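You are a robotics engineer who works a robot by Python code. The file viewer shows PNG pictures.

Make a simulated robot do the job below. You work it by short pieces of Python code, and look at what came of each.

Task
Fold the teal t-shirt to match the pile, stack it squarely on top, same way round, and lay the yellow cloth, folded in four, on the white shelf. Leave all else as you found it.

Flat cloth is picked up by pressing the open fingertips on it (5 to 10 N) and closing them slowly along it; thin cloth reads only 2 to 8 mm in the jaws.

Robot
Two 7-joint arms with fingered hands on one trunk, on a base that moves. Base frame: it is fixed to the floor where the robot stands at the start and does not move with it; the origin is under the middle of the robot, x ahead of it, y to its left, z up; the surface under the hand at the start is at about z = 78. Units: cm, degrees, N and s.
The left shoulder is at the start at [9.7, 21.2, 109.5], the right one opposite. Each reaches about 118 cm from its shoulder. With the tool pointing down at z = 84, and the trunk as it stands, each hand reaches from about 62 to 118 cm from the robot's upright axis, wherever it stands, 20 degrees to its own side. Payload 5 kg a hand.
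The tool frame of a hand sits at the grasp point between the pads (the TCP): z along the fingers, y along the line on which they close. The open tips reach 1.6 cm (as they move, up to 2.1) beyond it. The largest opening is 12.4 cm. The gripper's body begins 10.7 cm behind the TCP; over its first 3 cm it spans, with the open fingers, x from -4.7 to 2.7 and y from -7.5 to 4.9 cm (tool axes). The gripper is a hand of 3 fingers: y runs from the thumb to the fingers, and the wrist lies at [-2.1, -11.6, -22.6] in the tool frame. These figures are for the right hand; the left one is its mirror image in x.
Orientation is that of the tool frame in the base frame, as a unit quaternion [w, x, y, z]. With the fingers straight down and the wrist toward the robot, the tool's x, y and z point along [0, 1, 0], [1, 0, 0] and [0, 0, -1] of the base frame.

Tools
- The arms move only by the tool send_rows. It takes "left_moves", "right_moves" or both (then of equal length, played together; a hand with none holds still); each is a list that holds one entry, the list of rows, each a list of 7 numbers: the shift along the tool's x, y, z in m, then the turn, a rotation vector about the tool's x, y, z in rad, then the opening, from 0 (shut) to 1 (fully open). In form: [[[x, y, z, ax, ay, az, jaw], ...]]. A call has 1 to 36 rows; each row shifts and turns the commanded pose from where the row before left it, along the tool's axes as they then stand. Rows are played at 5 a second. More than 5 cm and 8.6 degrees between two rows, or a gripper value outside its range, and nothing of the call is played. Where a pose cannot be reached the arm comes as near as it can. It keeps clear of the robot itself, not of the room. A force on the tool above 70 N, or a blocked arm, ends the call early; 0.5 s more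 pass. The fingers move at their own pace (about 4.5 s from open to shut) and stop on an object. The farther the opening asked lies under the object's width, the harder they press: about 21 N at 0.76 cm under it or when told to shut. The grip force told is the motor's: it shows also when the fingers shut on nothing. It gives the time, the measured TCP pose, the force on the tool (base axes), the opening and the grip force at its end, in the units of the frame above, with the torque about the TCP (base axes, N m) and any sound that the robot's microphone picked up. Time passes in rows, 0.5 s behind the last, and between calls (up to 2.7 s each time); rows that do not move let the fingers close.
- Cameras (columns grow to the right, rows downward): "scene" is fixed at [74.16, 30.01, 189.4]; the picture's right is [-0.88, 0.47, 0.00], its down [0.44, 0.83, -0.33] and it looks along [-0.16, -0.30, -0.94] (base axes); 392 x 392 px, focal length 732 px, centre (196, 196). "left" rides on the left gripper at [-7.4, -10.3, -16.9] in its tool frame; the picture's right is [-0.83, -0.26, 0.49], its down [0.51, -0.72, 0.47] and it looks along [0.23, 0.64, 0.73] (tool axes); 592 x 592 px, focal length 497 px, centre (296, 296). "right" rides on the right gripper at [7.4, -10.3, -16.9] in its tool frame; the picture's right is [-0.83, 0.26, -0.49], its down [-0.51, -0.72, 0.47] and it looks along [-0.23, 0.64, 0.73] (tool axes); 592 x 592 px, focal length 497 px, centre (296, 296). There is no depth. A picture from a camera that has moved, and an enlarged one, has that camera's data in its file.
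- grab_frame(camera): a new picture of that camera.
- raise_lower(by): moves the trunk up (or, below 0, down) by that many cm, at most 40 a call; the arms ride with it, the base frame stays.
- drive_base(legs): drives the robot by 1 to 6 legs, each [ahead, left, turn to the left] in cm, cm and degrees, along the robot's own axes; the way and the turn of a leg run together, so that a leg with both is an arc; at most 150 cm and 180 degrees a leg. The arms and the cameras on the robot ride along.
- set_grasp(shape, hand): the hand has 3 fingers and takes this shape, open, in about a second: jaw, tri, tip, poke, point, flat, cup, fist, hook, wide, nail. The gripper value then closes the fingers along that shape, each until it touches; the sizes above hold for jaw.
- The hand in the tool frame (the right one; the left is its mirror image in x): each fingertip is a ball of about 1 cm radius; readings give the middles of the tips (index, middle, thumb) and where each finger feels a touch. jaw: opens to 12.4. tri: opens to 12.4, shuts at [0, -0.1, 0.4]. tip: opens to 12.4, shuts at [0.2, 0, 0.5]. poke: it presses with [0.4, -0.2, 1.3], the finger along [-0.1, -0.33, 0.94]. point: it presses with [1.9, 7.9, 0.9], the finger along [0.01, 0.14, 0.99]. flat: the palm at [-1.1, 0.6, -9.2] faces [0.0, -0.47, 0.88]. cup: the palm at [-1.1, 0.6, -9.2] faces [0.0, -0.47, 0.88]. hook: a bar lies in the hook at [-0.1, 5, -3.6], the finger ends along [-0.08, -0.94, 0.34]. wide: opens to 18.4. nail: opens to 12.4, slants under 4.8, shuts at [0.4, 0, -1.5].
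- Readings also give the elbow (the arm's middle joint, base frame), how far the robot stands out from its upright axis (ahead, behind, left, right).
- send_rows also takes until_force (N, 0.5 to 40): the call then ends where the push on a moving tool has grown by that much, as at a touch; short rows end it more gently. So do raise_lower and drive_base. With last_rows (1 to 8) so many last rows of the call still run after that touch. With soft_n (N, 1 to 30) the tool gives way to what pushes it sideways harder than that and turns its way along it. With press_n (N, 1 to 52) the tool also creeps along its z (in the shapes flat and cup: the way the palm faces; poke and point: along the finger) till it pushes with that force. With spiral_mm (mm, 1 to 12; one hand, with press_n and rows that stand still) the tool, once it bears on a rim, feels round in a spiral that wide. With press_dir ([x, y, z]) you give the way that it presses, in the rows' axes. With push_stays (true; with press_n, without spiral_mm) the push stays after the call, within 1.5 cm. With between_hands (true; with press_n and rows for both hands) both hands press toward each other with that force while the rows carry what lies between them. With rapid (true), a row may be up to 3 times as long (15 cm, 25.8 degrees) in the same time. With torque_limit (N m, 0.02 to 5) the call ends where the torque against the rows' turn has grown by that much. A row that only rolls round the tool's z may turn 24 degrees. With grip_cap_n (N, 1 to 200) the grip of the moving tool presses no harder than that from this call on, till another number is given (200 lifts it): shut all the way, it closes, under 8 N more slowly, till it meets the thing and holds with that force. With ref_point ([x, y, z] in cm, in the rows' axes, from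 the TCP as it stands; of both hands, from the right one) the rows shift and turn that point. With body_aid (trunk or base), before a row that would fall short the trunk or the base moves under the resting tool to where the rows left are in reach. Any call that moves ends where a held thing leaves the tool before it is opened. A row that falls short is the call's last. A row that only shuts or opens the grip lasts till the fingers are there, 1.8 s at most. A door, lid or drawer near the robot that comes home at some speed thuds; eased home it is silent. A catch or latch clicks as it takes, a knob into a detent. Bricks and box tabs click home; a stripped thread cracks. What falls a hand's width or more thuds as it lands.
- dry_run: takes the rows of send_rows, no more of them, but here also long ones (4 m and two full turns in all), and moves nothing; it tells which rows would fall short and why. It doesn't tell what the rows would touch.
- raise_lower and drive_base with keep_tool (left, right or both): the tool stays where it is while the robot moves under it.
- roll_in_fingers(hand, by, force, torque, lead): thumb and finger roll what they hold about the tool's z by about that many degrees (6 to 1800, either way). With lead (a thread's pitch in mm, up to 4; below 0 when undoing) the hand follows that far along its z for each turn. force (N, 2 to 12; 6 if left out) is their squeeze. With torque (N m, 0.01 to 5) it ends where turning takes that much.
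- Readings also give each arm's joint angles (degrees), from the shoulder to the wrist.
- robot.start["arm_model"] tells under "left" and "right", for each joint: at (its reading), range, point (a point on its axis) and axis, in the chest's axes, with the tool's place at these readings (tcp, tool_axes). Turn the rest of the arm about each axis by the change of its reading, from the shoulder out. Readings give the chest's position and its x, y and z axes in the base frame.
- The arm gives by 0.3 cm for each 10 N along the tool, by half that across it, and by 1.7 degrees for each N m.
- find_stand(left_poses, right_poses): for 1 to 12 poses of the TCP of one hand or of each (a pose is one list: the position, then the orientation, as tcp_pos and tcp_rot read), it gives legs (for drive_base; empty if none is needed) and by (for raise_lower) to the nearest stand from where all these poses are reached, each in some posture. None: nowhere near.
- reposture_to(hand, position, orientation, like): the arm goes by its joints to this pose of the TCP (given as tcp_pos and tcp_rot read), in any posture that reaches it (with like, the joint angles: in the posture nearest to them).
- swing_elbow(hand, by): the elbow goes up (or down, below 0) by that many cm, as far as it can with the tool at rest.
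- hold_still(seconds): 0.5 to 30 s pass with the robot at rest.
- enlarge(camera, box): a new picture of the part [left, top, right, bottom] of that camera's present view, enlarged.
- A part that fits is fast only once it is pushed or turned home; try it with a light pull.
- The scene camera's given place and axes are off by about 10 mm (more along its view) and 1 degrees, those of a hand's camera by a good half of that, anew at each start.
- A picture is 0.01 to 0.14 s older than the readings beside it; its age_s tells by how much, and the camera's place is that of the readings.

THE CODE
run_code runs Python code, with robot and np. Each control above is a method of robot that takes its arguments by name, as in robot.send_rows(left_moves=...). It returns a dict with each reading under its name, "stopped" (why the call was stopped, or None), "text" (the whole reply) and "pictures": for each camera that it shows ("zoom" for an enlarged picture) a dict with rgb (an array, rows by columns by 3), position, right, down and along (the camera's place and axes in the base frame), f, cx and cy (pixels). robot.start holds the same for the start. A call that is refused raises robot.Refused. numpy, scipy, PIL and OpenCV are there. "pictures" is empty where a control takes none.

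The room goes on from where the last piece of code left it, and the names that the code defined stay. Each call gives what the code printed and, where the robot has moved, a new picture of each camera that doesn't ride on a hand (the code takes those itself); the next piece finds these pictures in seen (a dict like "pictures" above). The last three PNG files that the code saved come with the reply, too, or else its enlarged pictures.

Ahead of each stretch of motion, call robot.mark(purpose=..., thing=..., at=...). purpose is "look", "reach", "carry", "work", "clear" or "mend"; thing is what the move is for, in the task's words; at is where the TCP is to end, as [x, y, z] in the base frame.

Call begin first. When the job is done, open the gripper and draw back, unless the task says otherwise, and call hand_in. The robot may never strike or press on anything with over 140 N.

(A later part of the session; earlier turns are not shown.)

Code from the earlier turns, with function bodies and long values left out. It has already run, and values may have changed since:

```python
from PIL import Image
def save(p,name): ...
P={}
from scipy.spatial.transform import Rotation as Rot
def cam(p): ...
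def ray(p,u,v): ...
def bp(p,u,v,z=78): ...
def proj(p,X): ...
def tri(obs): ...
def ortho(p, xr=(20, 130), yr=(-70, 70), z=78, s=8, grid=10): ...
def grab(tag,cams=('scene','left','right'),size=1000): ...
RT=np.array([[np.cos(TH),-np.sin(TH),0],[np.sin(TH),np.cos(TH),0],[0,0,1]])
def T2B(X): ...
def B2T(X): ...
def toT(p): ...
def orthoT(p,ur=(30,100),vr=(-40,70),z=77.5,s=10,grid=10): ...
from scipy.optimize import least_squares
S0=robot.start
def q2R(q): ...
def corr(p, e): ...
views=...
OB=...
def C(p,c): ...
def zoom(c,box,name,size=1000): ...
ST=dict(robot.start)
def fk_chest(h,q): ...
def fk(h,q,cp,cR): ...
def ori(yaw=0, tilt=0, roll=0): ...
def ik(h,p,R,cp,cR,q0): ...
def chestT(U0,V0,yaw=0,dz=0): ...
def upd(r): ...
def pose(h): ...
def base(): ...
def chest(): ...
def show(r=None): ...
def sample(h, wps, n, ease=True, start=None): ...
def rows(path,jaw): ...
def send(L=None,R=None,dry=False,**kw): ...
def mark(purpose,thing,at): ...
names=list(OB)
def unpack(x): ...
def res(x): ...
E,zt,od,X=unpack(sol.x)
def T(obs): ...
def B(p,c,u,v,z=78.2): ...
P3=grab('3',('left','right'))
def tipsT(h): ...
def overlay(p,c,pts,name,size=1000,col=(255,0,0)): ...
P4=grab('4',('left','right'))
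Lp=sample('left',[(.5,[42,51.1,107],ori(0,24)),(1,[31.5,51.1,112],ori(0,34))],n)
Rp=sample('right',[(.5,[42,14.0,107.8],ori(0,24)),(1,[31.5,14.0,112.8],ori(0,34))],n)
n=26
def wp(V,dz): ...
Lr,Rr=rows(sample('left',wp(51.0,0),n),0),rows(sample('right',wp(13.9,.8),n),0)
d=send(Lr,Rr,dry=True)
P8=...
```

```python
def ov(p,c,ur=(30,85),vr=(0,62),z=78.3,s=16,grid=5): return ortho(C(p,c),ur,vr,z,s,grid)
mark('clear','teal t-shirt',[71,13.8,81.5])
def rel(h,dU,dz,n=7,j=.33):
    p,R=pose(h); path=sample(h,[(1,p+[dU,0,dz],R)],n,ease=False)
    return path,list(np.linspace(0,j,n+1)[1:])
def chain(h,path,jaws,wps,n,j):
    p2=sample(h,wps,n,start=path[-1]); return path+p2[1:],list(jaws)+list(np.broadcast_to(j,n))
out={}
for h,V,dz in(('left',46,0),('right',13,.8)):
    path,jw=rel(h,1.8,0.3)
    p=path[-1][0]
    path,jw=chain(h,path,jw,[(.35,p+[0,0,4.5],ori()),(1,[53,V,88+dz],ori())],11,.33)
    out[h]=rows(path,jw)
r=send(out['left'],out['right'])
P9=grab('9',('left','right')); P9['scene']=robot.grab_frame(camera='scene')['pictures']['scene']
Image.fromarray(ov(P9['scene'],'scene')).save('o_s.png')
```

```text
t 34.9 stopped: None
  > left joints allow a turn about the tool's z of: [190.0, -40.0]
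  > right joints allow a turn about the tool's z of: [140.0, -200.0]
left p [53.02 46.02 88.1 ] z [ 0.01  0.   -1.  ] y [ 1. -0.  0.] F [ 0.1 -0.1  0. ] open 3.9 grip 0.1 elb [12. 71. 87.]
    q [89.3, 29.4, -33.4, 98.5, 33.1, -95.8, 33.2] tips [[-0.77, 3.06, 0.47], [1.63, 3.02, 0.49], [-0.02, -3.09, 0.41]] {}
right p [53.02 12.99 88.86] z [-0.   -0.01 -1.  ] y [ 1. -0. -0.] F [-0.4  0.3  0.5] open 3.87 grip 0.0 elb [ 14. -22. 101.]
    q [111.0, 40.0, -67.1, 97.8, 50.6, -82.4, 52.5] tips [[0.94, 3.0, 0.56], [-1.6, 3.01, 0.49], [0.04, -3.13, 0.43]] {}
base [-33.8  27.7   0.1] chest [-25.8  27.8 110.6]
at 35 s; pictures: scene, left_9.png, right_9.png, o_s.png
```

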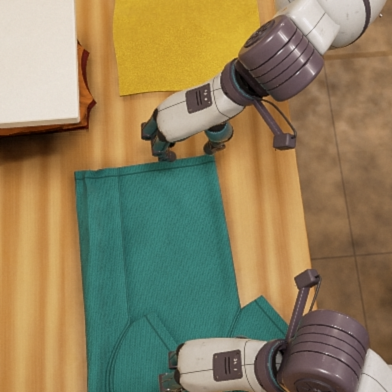

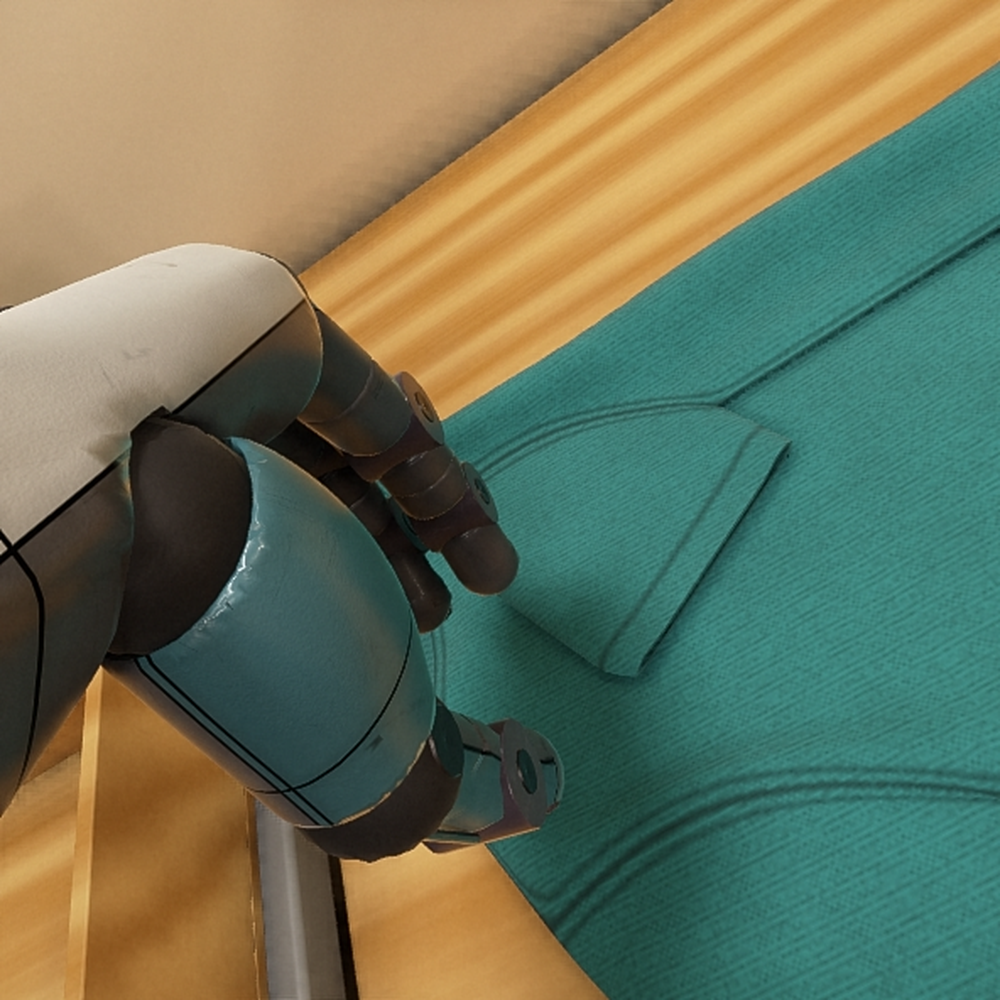

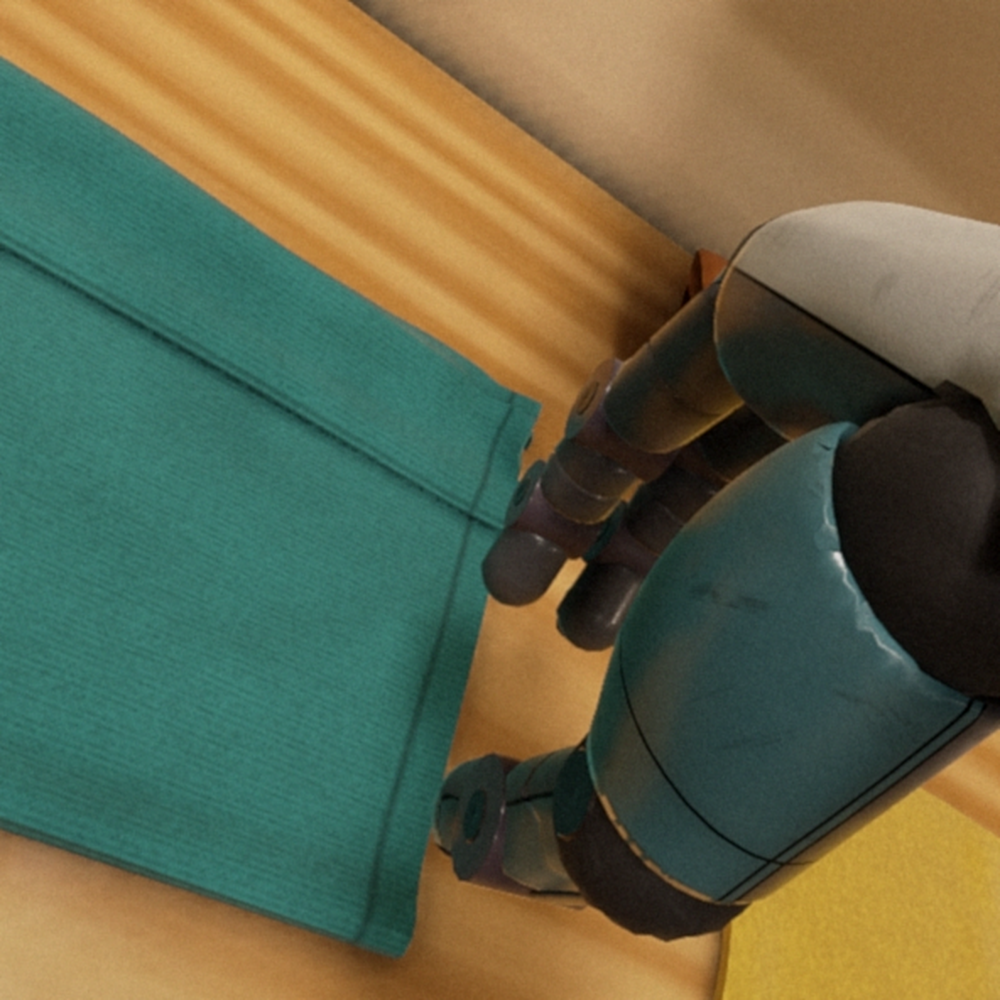

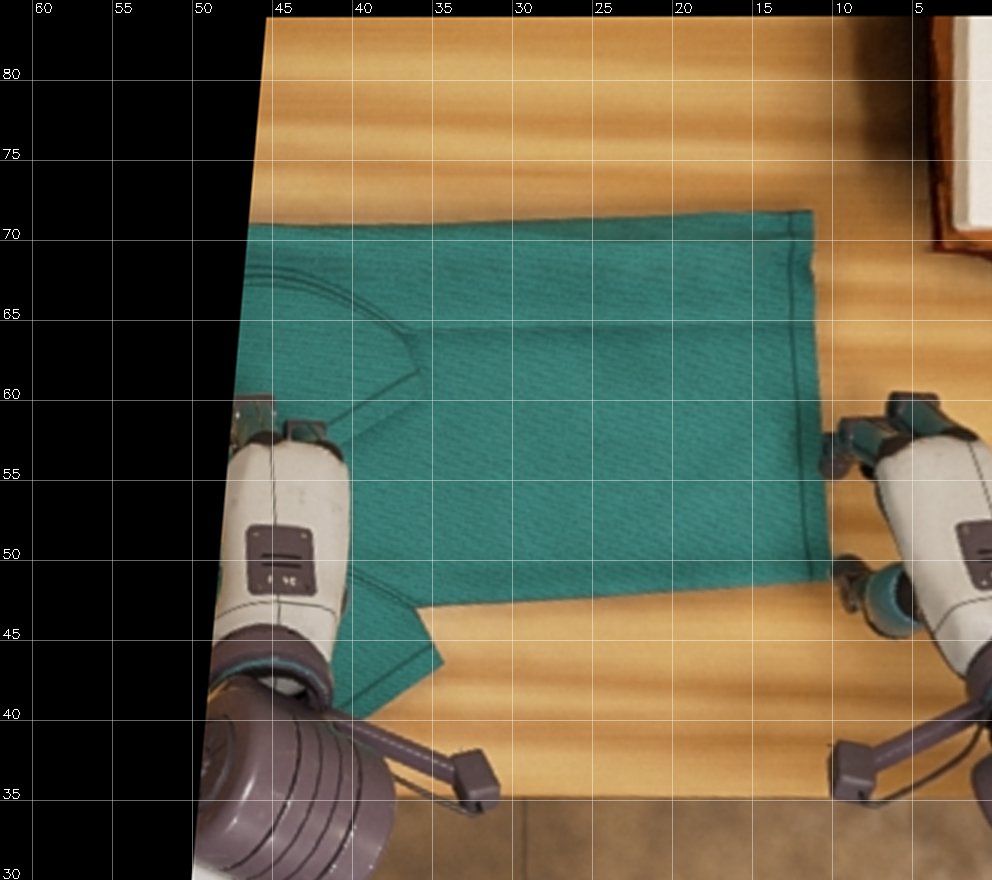

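```python
Z=zoom('right',[230,200,350,320],'z1.png')
Image.fromarray(np.hstack([ov(P8['left'],'left',(35,80),(30,62),s=20),ov(P9['left'],'left',(35,80),(30,62),s=20)])).save('o_l.png')
Image.fromarray(ov(P8['scene'],'scene')).save('o_s.png')
```

```text
at 35 s; pictures: z1.png, o_l.png, o_s.png
```

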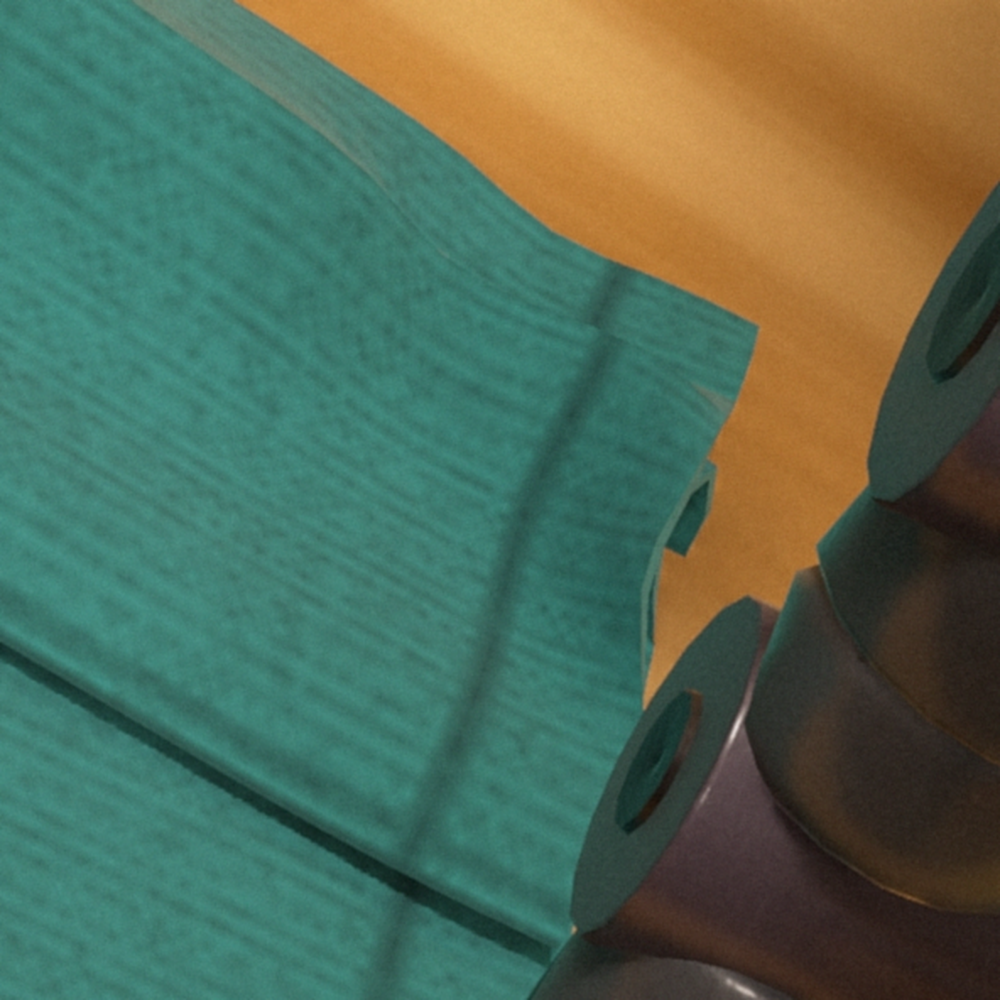

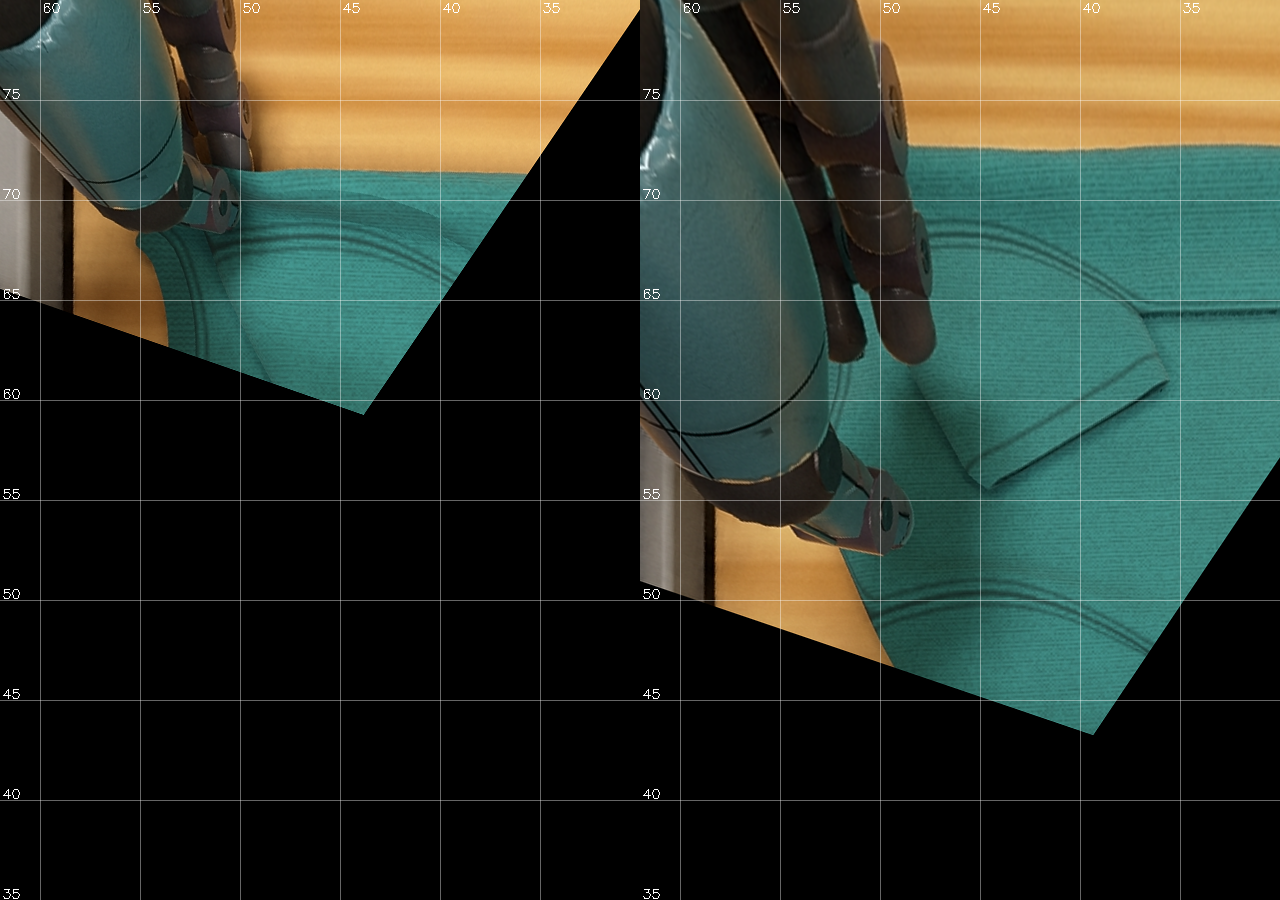

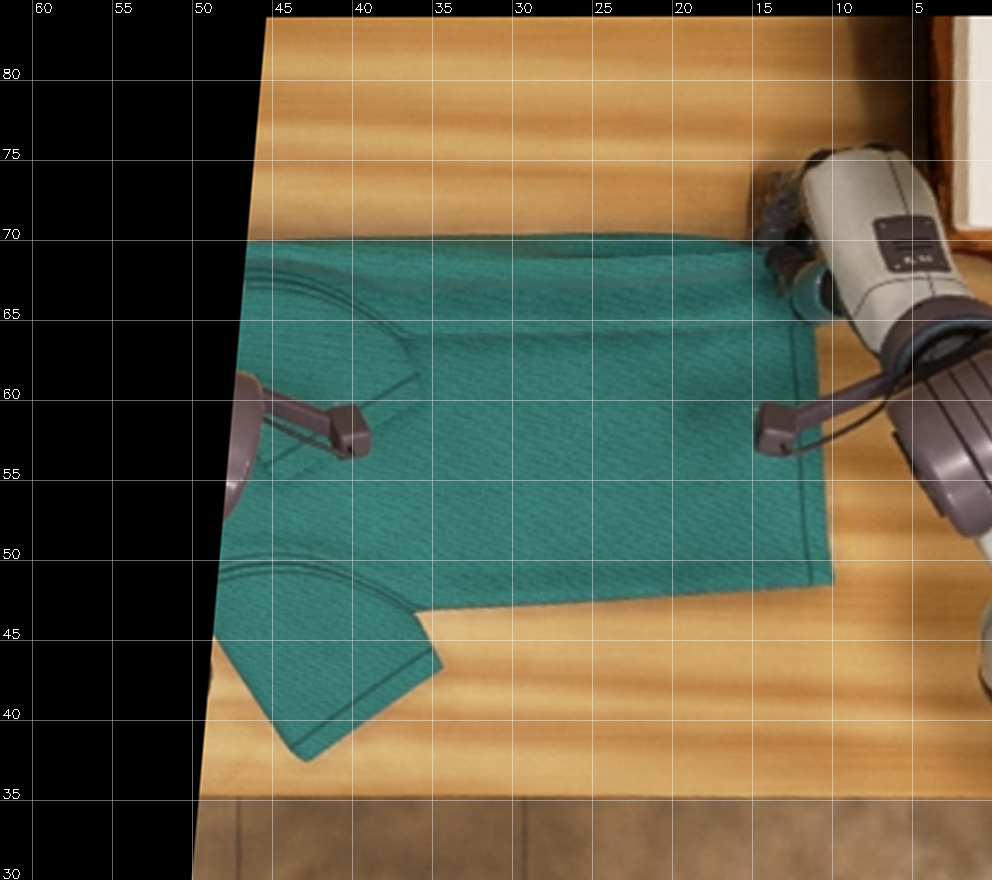

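```python
views.update({'l3':('left',P3['left']),'r3':('right',P3['right']),'l4':('left',P4['left']),'r4':('right',P4['right'])})
for n_,d in {'T0':{'l3':(639,386),'l4':(608,341)},'T1':{'l3':(683,220),'l4':(659,169)},'T2':{'l3':(895,132),'l4':(883,68),'r3':(77,90),'r4':(83,40)},'T4':{'l3':(857,438),'l4':(837,386)},
 'C':{'l3':(811,280),'l4':(790,225)},'pitF':{'l3':(625,83),'l4':(604,35)},'hemF':{'r3':(663,260),'r4':(686,235)}}.items(): OB[n_].update(d)
TIP={'left':[([-0.81,7.1,0.44],(453,462)),([1.63,7.2,0.45],(392,497)),([-0.8,3.35,0.52],(484,555)),([1.55,3.33,0.5],(420,596))],
     'right':[([0.9,7.1,0.4],(551,463)),([-1.61,7.2,0.45],(618,502)),([0.86,3.35,0.52],(519,564)),([-1.55,3.3,0.5],(592,607))]}
def unpack(x): return {'scene':x[0:6],'left':x[6:12],'right':x[12:18]},x[18],x[19:25].reshape(2,3),{'left':x[25:28],'right':x[28:31],'scene':np.zeros(3)},x[31:].reshape(-1,3)
def res(x):
    E,zt,od,HO,X=unpack(x); out=[]
    for n,Xp in zip(names,X):
        for v,uv in OB[n].items():
            c,p=views[v]; q=corr(p,E[c]); Xq=Xp-HO[c]
            if v[-1] in'1234':
                o=od[min(int(v[-1]),2)-1]; Xq=Rot.from_rotvec([0,0,o[2]]).apply(Xq)+[o[0],o[1],0]
            sc=p['rgb'].shape[0]/1000
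            out+=list((proj(q,Xq)[0]/sc-np.array(uv))/(2.5 if v[-1] in 's34' else 4))
        out.append((Xp[2]-zt+(0.2 if n[0]=='y' else 0))/0.2)
    for h in TIP:
        R=q2R(S0[h+'_tcp_rot']); t=np.array(S0[h+'_tcp_pos'])
        for tp,uv in TIP[h]: out+=list((proj(corr(P[h],E[h]),R@tp+t)[0]/.592-uv)/2.5)
        out+=list(HO[h]/.35)
    out+=[(79.43-1.45+HO['left'][2]-(zt-.15))/.12,(80.26-1.45+HO['right'][2]-(zt-.15))/.12]
    for c,(a,b) in {'scene':(0.8,0.8),'left':(0.4,0.45),'right':(0.4,0.45)}.items():
        out+=list(E[c][:3]/a)+list(np.degrees(E[c][3:])/b)
    for o in od: out+=[o[0]/.2,o[1]/.2,np.degrees(o[2])/.15]
    return np.array(out)
sol=least_squares(res,np.r_[np.zeros(18),78.1,np.zeros(12),np.ravel(X)])
E,zt,od,HO,X=unpack(sol.x); print(sol.cost,zt,od.round(3))
for c in E: print(c,E[c][:3].round(2),np.degrees(E[c][3:]).round(2),'HO(T)',B2T(HO[c]).round(2))
for n_,x in zip(names,X): print(n_,B2T(x).round(2))
def C(p,c):
    q=corr(p,E[c]); q['position']=q['position']+HO[c]; return toT(q)
OFF={h:B2T(HO[h]) for h in('left','right')}   # true = told + OFF
print('hem corner',B(P9['right'],'right',403,957,zt),B(P9['scene'],'scene',548,394,zt),'edge',B(P9['right'],'right',0,830,zt))
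Image.fromarray(ov(P8['scene'],'scene',z=zt)).save('o_s.png')
```

```text
39.77844451579745 78.42002067996715 [[ 0.012 -0.016 -0.   ]
 [ 0.161  0.088  0.002]]
scene [ 0.3  -0.14 -1.5 ] [-0.03  0.33 -0.7 ] HO(T) [0. 0. 0.]
left [-0.13  0.38 -0.97] [ 0.45  0.18 -0.35] HO(T) [-0.03 -0.23  0.33]
right [-0.19  0.52  1.32] [1.3  0.43 0.71] HO(T) [ 0.09  0.16 -0.61]
T0 [64.85 43.66 78.49]
T1 [70.81 39.22 78.54]
T2 [68.53 32.17 78.65]
T3 [61.06 32.14 78.43]
T4 [58.79 39.2  78.44]
C [64.86 37.3  78.47]
hemF [81.15 11.49 78.49]
hemN [48.38 11.4  78.37]
pitF [81.36 37.4  78.34]
slNl [44.63 35.83 78.44]
slNu [39.11 44.76 78.26]
slFl [85.04 36.   78.44]
yNL [37.83 -1.7  78.2 ]
yFL [63.95 -2.29 78.28]
neckN [59.43 56.02 78.4 ]
neckF [70.01 56.03 78.4 ]
pitN [48.18 37.31 78.19]
hem corner [49.  10.2 78.4] [48.7  9.9 78.4] edge [48.  21.6 78.4]
at 35 s; pictures: o_s.png
```

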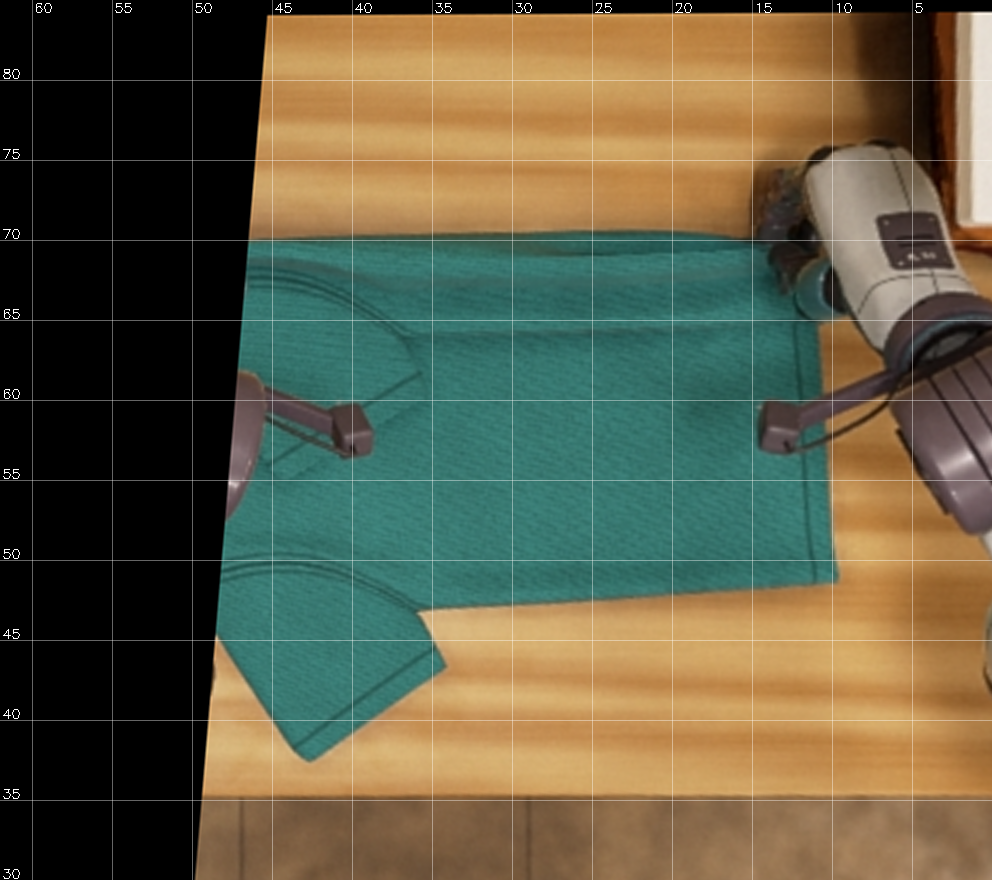

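```python
def pose(h): return B2T(ST[h+'_tcp_pos'])+OFF[h],RT.T@q2R(ST[h+'_tcp_rot'])
mark('reach','teal t-shirt',[51.6,12.7,81.2])
n=10
Lp=sample('left',[(.6,[44,43.3,85],ori()),(1,[41.7,42.5,81.2],ori())],n); Rp=sample('right',[(1,[51.6,12.7,81.2],ori())],n)
r=send(rows(Lp,0.33),rows(Rp,0.28))
P10=grab('10',('left','right'))
def landing(Pn,z=78.4):
    for h in('left','right'):
        if h not in Pn: continue
        t=tipsT(h); g=t.copy(); g[:,2]=z; print(h,t.round(1).tolist())
        overlay(Pn[h],h,list(g),h+'_ov.png')
landing(P10)
```

```text
t 37.4 stopped: None
  > left joints allow a turn about the tool's z of: [220.0, -30.0]
  > right joints allow a turn about the tool's z of: [130.0, -200.0]
left p [41.7  42.4  81.19] z [-0. -0. -1.] y [ 1. -0. -0.] F [-0.4  0.2  0. ] open 3.9 grip 0.1 elb [ 5. 73. 80.]
    q [77.0, 32.9, -34.4, 116.1, 29.9, -98.6, 42.4] tips [[-0.77, 3.06, 0.47], [1.63, 3.02, 0.49], [-0.02, -3.09, 0.41]] {}
right p [51.63 12.67 81.16] z [-0. -0. -1.] y [ 1.  0. -0.] F [0.1 0.4 0.1] open 3.39 grip 0.1 elb [ 12. -23.  98.]
    q [105.6, 42.0, -68.6, 100.2, 46.7, -77.9, 54.7] tips [[0.93, 2.76, 0.55], [-1.57, 2.71, 0.46], [0.0, -2.8, 0.45]] {}
base [-33.8  27.7   0.1] chest [-25.8  27.8 110.6]
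left [[44.8, 41.6, 80.7], [44.7, 44.0, 80.7], [38.6, 42.4, 80.8]]
right [[54.4, 13.6, 80.6], [54.3, 11.1, 80.7], [48.8, 12.7, 80.7]]
at 37 s; pictures: scene, right_10.png, left_ov.png, right_ov.png
```

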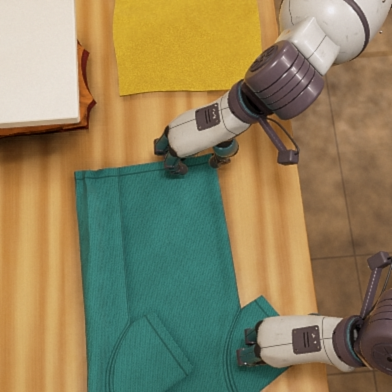

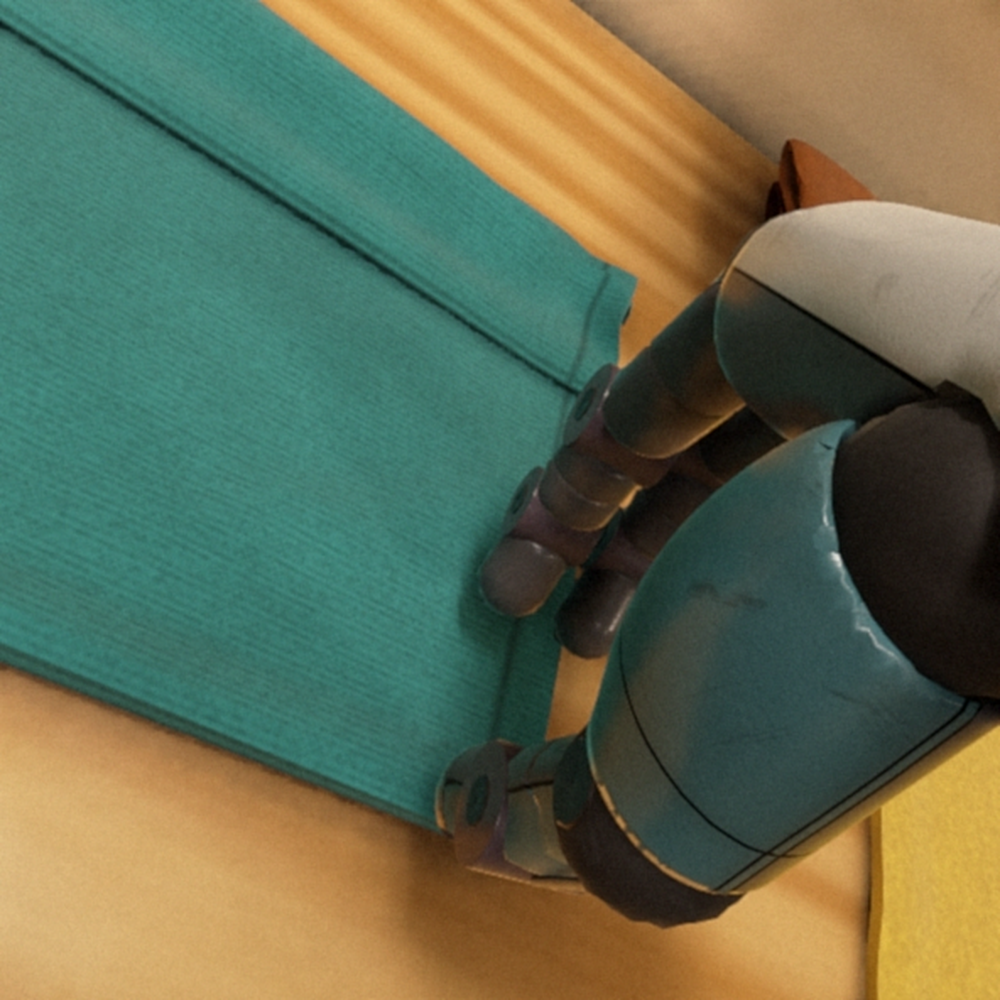

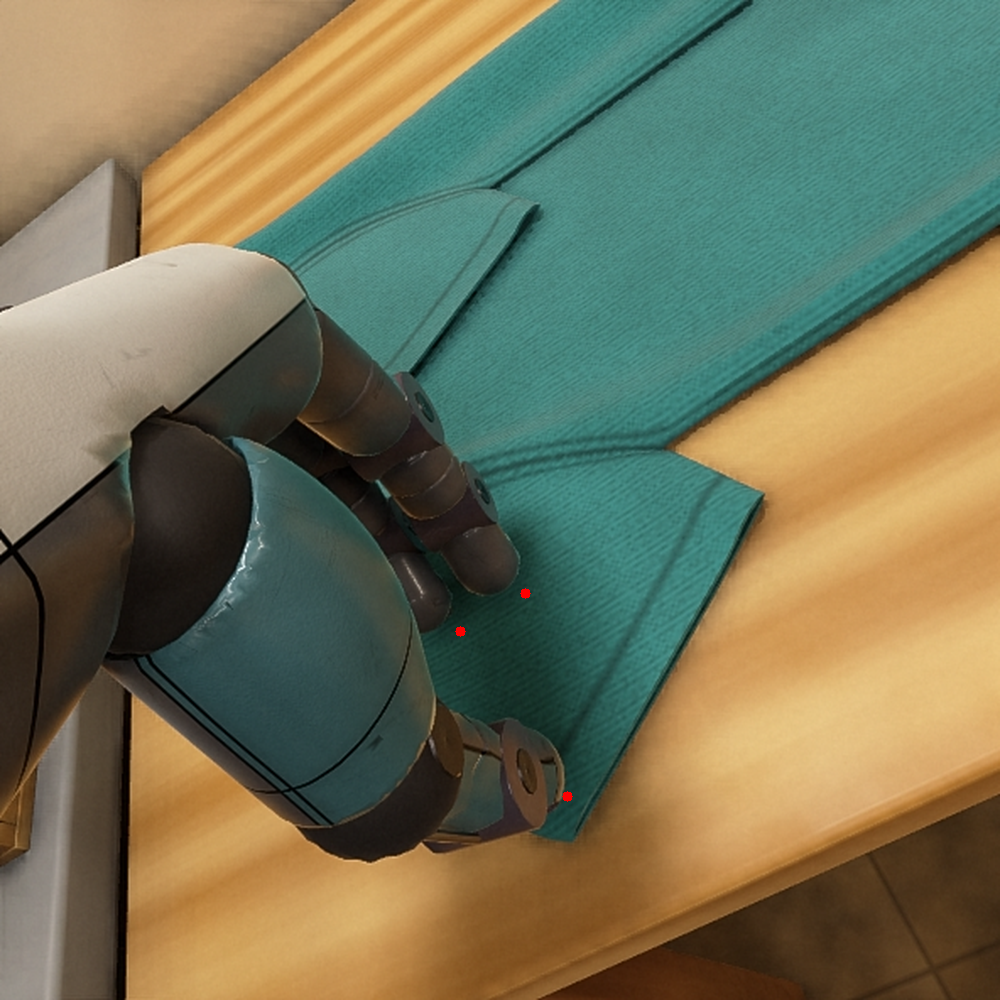

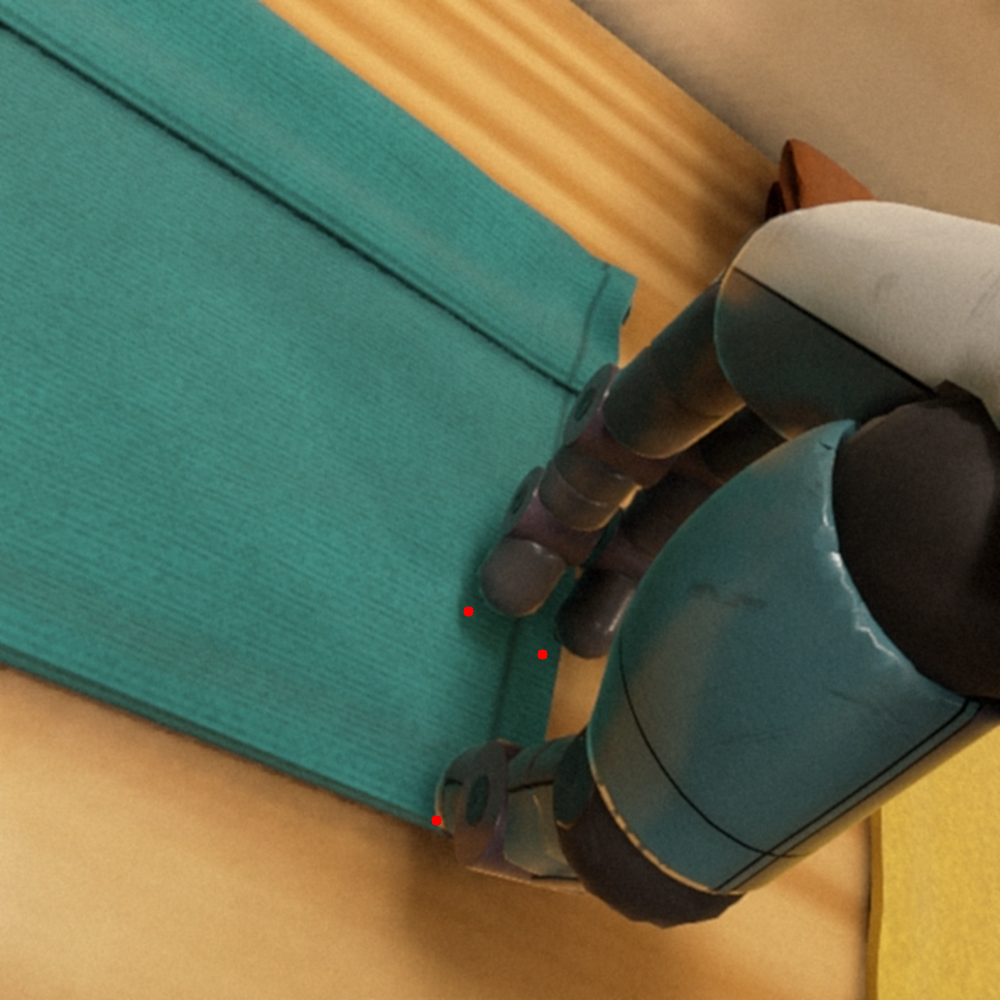

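```python
def pinch_rows(j0,shift,down=.9,nclose=10,npress=6):
    rr=[[0,0,down/200,0,0,0,j0]]*2+[[0,0,0,0,0,0,j0]]*npress
    js=np.linspace(j0,0,nclose+1)[1:]
    sh=np.r_[np.ones(nclose-1),0]/(nclose-1)*shift/100
    rr+=[[0,float(s),0,0,0,0,float(j)] for s,j in zip(sh,js)]+[[0,0,0,0,0,0,0]]*2
    return rr
mark('work','teal t-shirt',[53,12.7,79.6])
L=pinch_rows(.33,1.7); R_=pinch_rows(.28,1.4)
r=send(L[:8],R_[:8],press_n=8)
if min(ST['left_contact_force'][2],ST['right_contact_force'][2])>4:
    r=send(L[8:],R_[8:],press_n=8)
P11=grab('11',('left','right'))
```

```text
t 39.5 stopped: None
  > left joints allow a turn about the tool's z of: [220.0, -30.0]
  > right joints allow a turn about the tool's z of: [130.0, -200.0]
left p [41.65 42.44 79.81] z [-0. -0. -1.] y [ 1. -0. -0.] F [0.3 0.2 6.8] open 4.14 grip 0.0 elb [ 5. 73. 80.]
    q [75.7, 33.1, -34.6, 115.7, 29.0, -97.0, 42.3] tips [[-0.84, 2.96, 0.52], [1.63, 3.02, 0.49], [-0.01, -3.09, 0.27]] {}
right p [51.6  12.68 79.53] z [ 0.01 -0.   -1.  ] y [ 1.   -0.    0.01] F [ 1.  -0.1  8.3] open 3.45 grip 0.0 elb [ 11. -23.  97.]
    q [104.1, 42.0, -68.8, 100.1, 45.0, -76.6, 55.2] tips [[0.84, 2.7, 0.46], [-1.57, 2.71, 0.46], [0.0, -2.8, 0.45]] {}
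base [-33.8  27.7   0.1] chest [-26.   27.8 110.6]
t 42.3 stopped: None
  > left joints allow a turn about the tool's z of: [220.0, -110.0]
  > right joints allow a turn about the tool's z of: [130.0, -200.0]
left p [43.24 42.35 79.58] z [ 0.   -0.01 -1.  ] y [ 1. -0.  0.] F [-2.2 -0.2  8.3] open 0.96 grip 21.1 elb [ 5. 73. 80.]
    q [76.5, 32.2, -34.9, 113.2, 28.6, -95.7, 41.3] tips [[-0.73, 1.16, 0.45], [1.47, 0.65, 0.15], [-0.09, -0.66, -0.04]] {}
right p [52.93 12.73 79.45] z [ 0. -0. -1.] y [1. 0. 0.] F [-1.6  0.7  9. ] open 0.75 grip 20.9 elb [ 12. -22.  97.]
    q [104.3, 40.9, -68.6, 97.6, 45.3, -75.9, 53.8] tips [[0.74, 1.15, 0.36], [-1.59, 0.94, 0.31], [0.12, -0.77, 0.11]] {}
base [-33.8  27.7   0.1] chest [-26.   27.8 110.6]
at 42 s; pictures: scene, left_11.png, right_11.png
```

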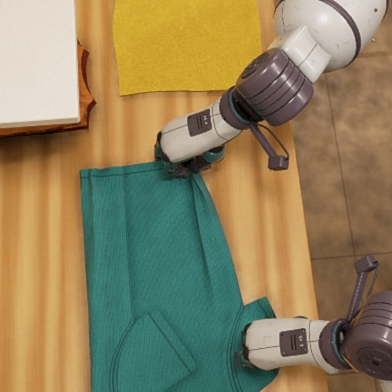

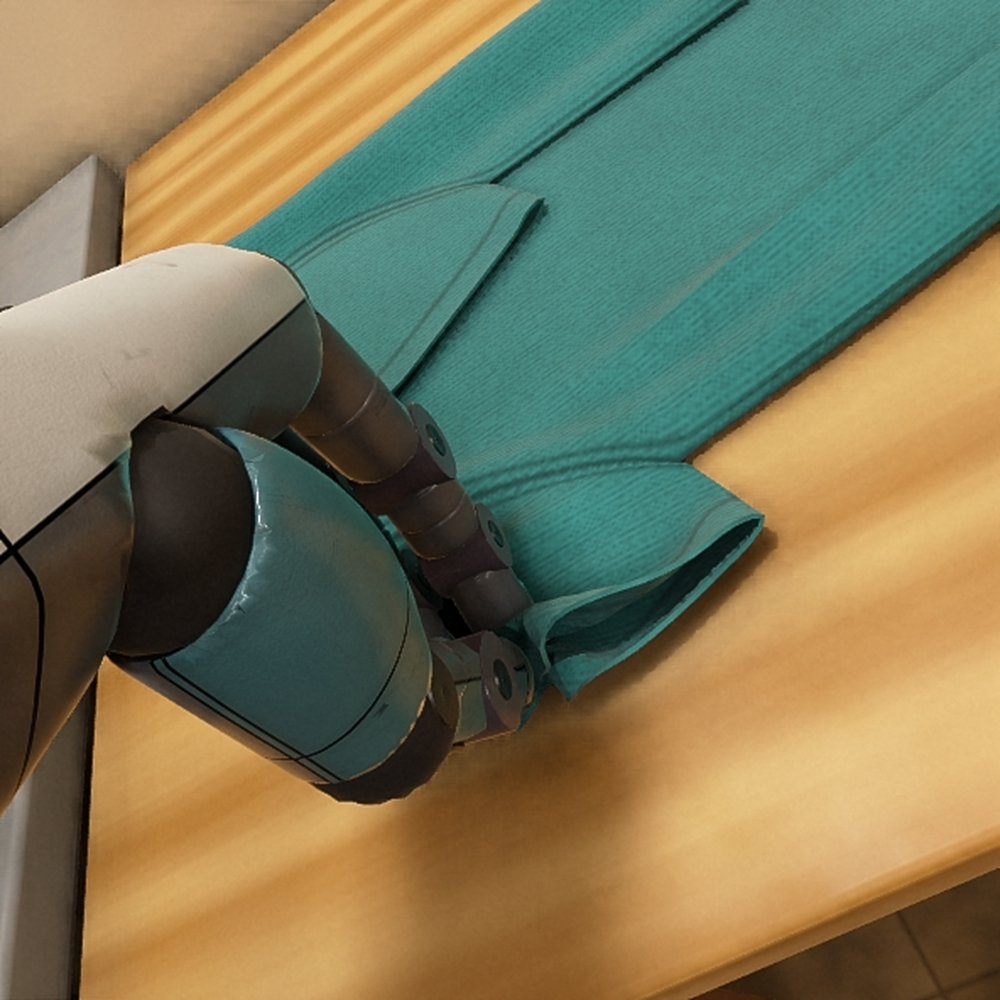

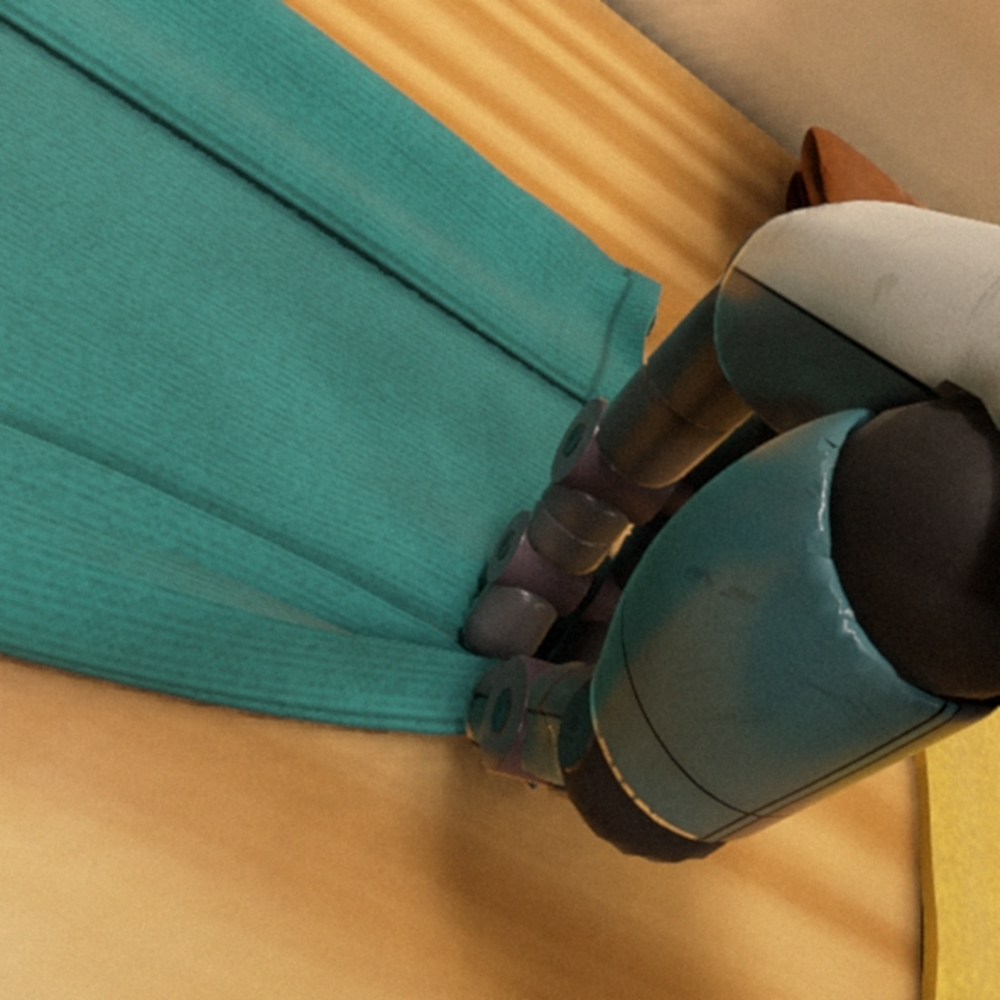

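```python
mark('work','teal t-shirt',[57.2,13,81.5])
n=20
Lp=sample('left',[(.22,[45,42.4,85.3],ori(0,0)),(.5,[52,42.6,89],ori(0,-4)),(.78,[59,42.8,86],ori(0,-10)),(1,[62.6,43,81.8],ori(0,-14))],n)
Rp=sample('right',[(.22,[53,12.8,82.2],ori(0,0)),(.5,[54,12.9,84],ori(0,-4)),(.78,[56,13.0,83.5],ori(0,-10)),(1,[57.3,13.1,82.0],ori(0,-14))],n)
Lr,Rr=rows(Lp,0),rows(Rp,0)
d=send(Lr,Rr,dry=True)
if 'every row is in reach' in d['text']:
    r=send(Lr,Rr); P12=grab('12',('left','right')); P12['scene']=robot.grab_frame(camera='scene')['pictures']['scene']
    Image.fromarray(ov(P12['scene'],'scene',z=78.8)).save('o_s.png')
```

```text
DRY: every row is in reach
left fingertips at the last pose, as now bent (base frame): [[75.2, 15.0, 80.1], [75.7, 17.4, 80.4], [73.9, 16.3, 81.0]]
right fingertips at the last pose, as now bent (base frame): [[59.1, -9.5, 81.4], [58.1, -11.6, 81.6], [57.2, -9.5, 82.2]]
t 46.7 stopped: None
  > left joints allow a turn about the tool's z of: [70.0, -80.0]
  > right joints allow a turn about the tool's z of: [110.0, -100.0]
left p [62.76 43.08 81.12] z [-0.25  0.   -0.97] y [ 0.97  0.   -0.25] F [-0.4 -0.1  0.1] open 0.18 grip 21.4 elb [18. 61. 91.]
    q [98.6, 17.3, -37.2, 64.8, 34.7, -91.9, 23.5] tips [[-0.85, 1.1, 0.47], [1.58, 0.64, 0.27], [-0.2, -0.74, 0.17]] {}
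right p [57.39 13.13 81.46] z [-0.25  0.   -0.97] y [ 0.97  0.   -0.25] F [-0.   0.1  0. ] open 0.57 grip 20.9 elb [ 17. -16. 100.]
    q [110.3, 31.8, -67.6, 77.9, 59.1, -83.5, 41.3] tips [[0.92, 1.02, 0.39], [-1.59, 0.94, 0.31], [-0.01, -0.69, 0.06]] {}
base [-33.8  27.7   0.1] chest [-25.8  27.8 110.7]
at 47 s; pictures: scene, left_12.png, right_12.png, o_s.png
```

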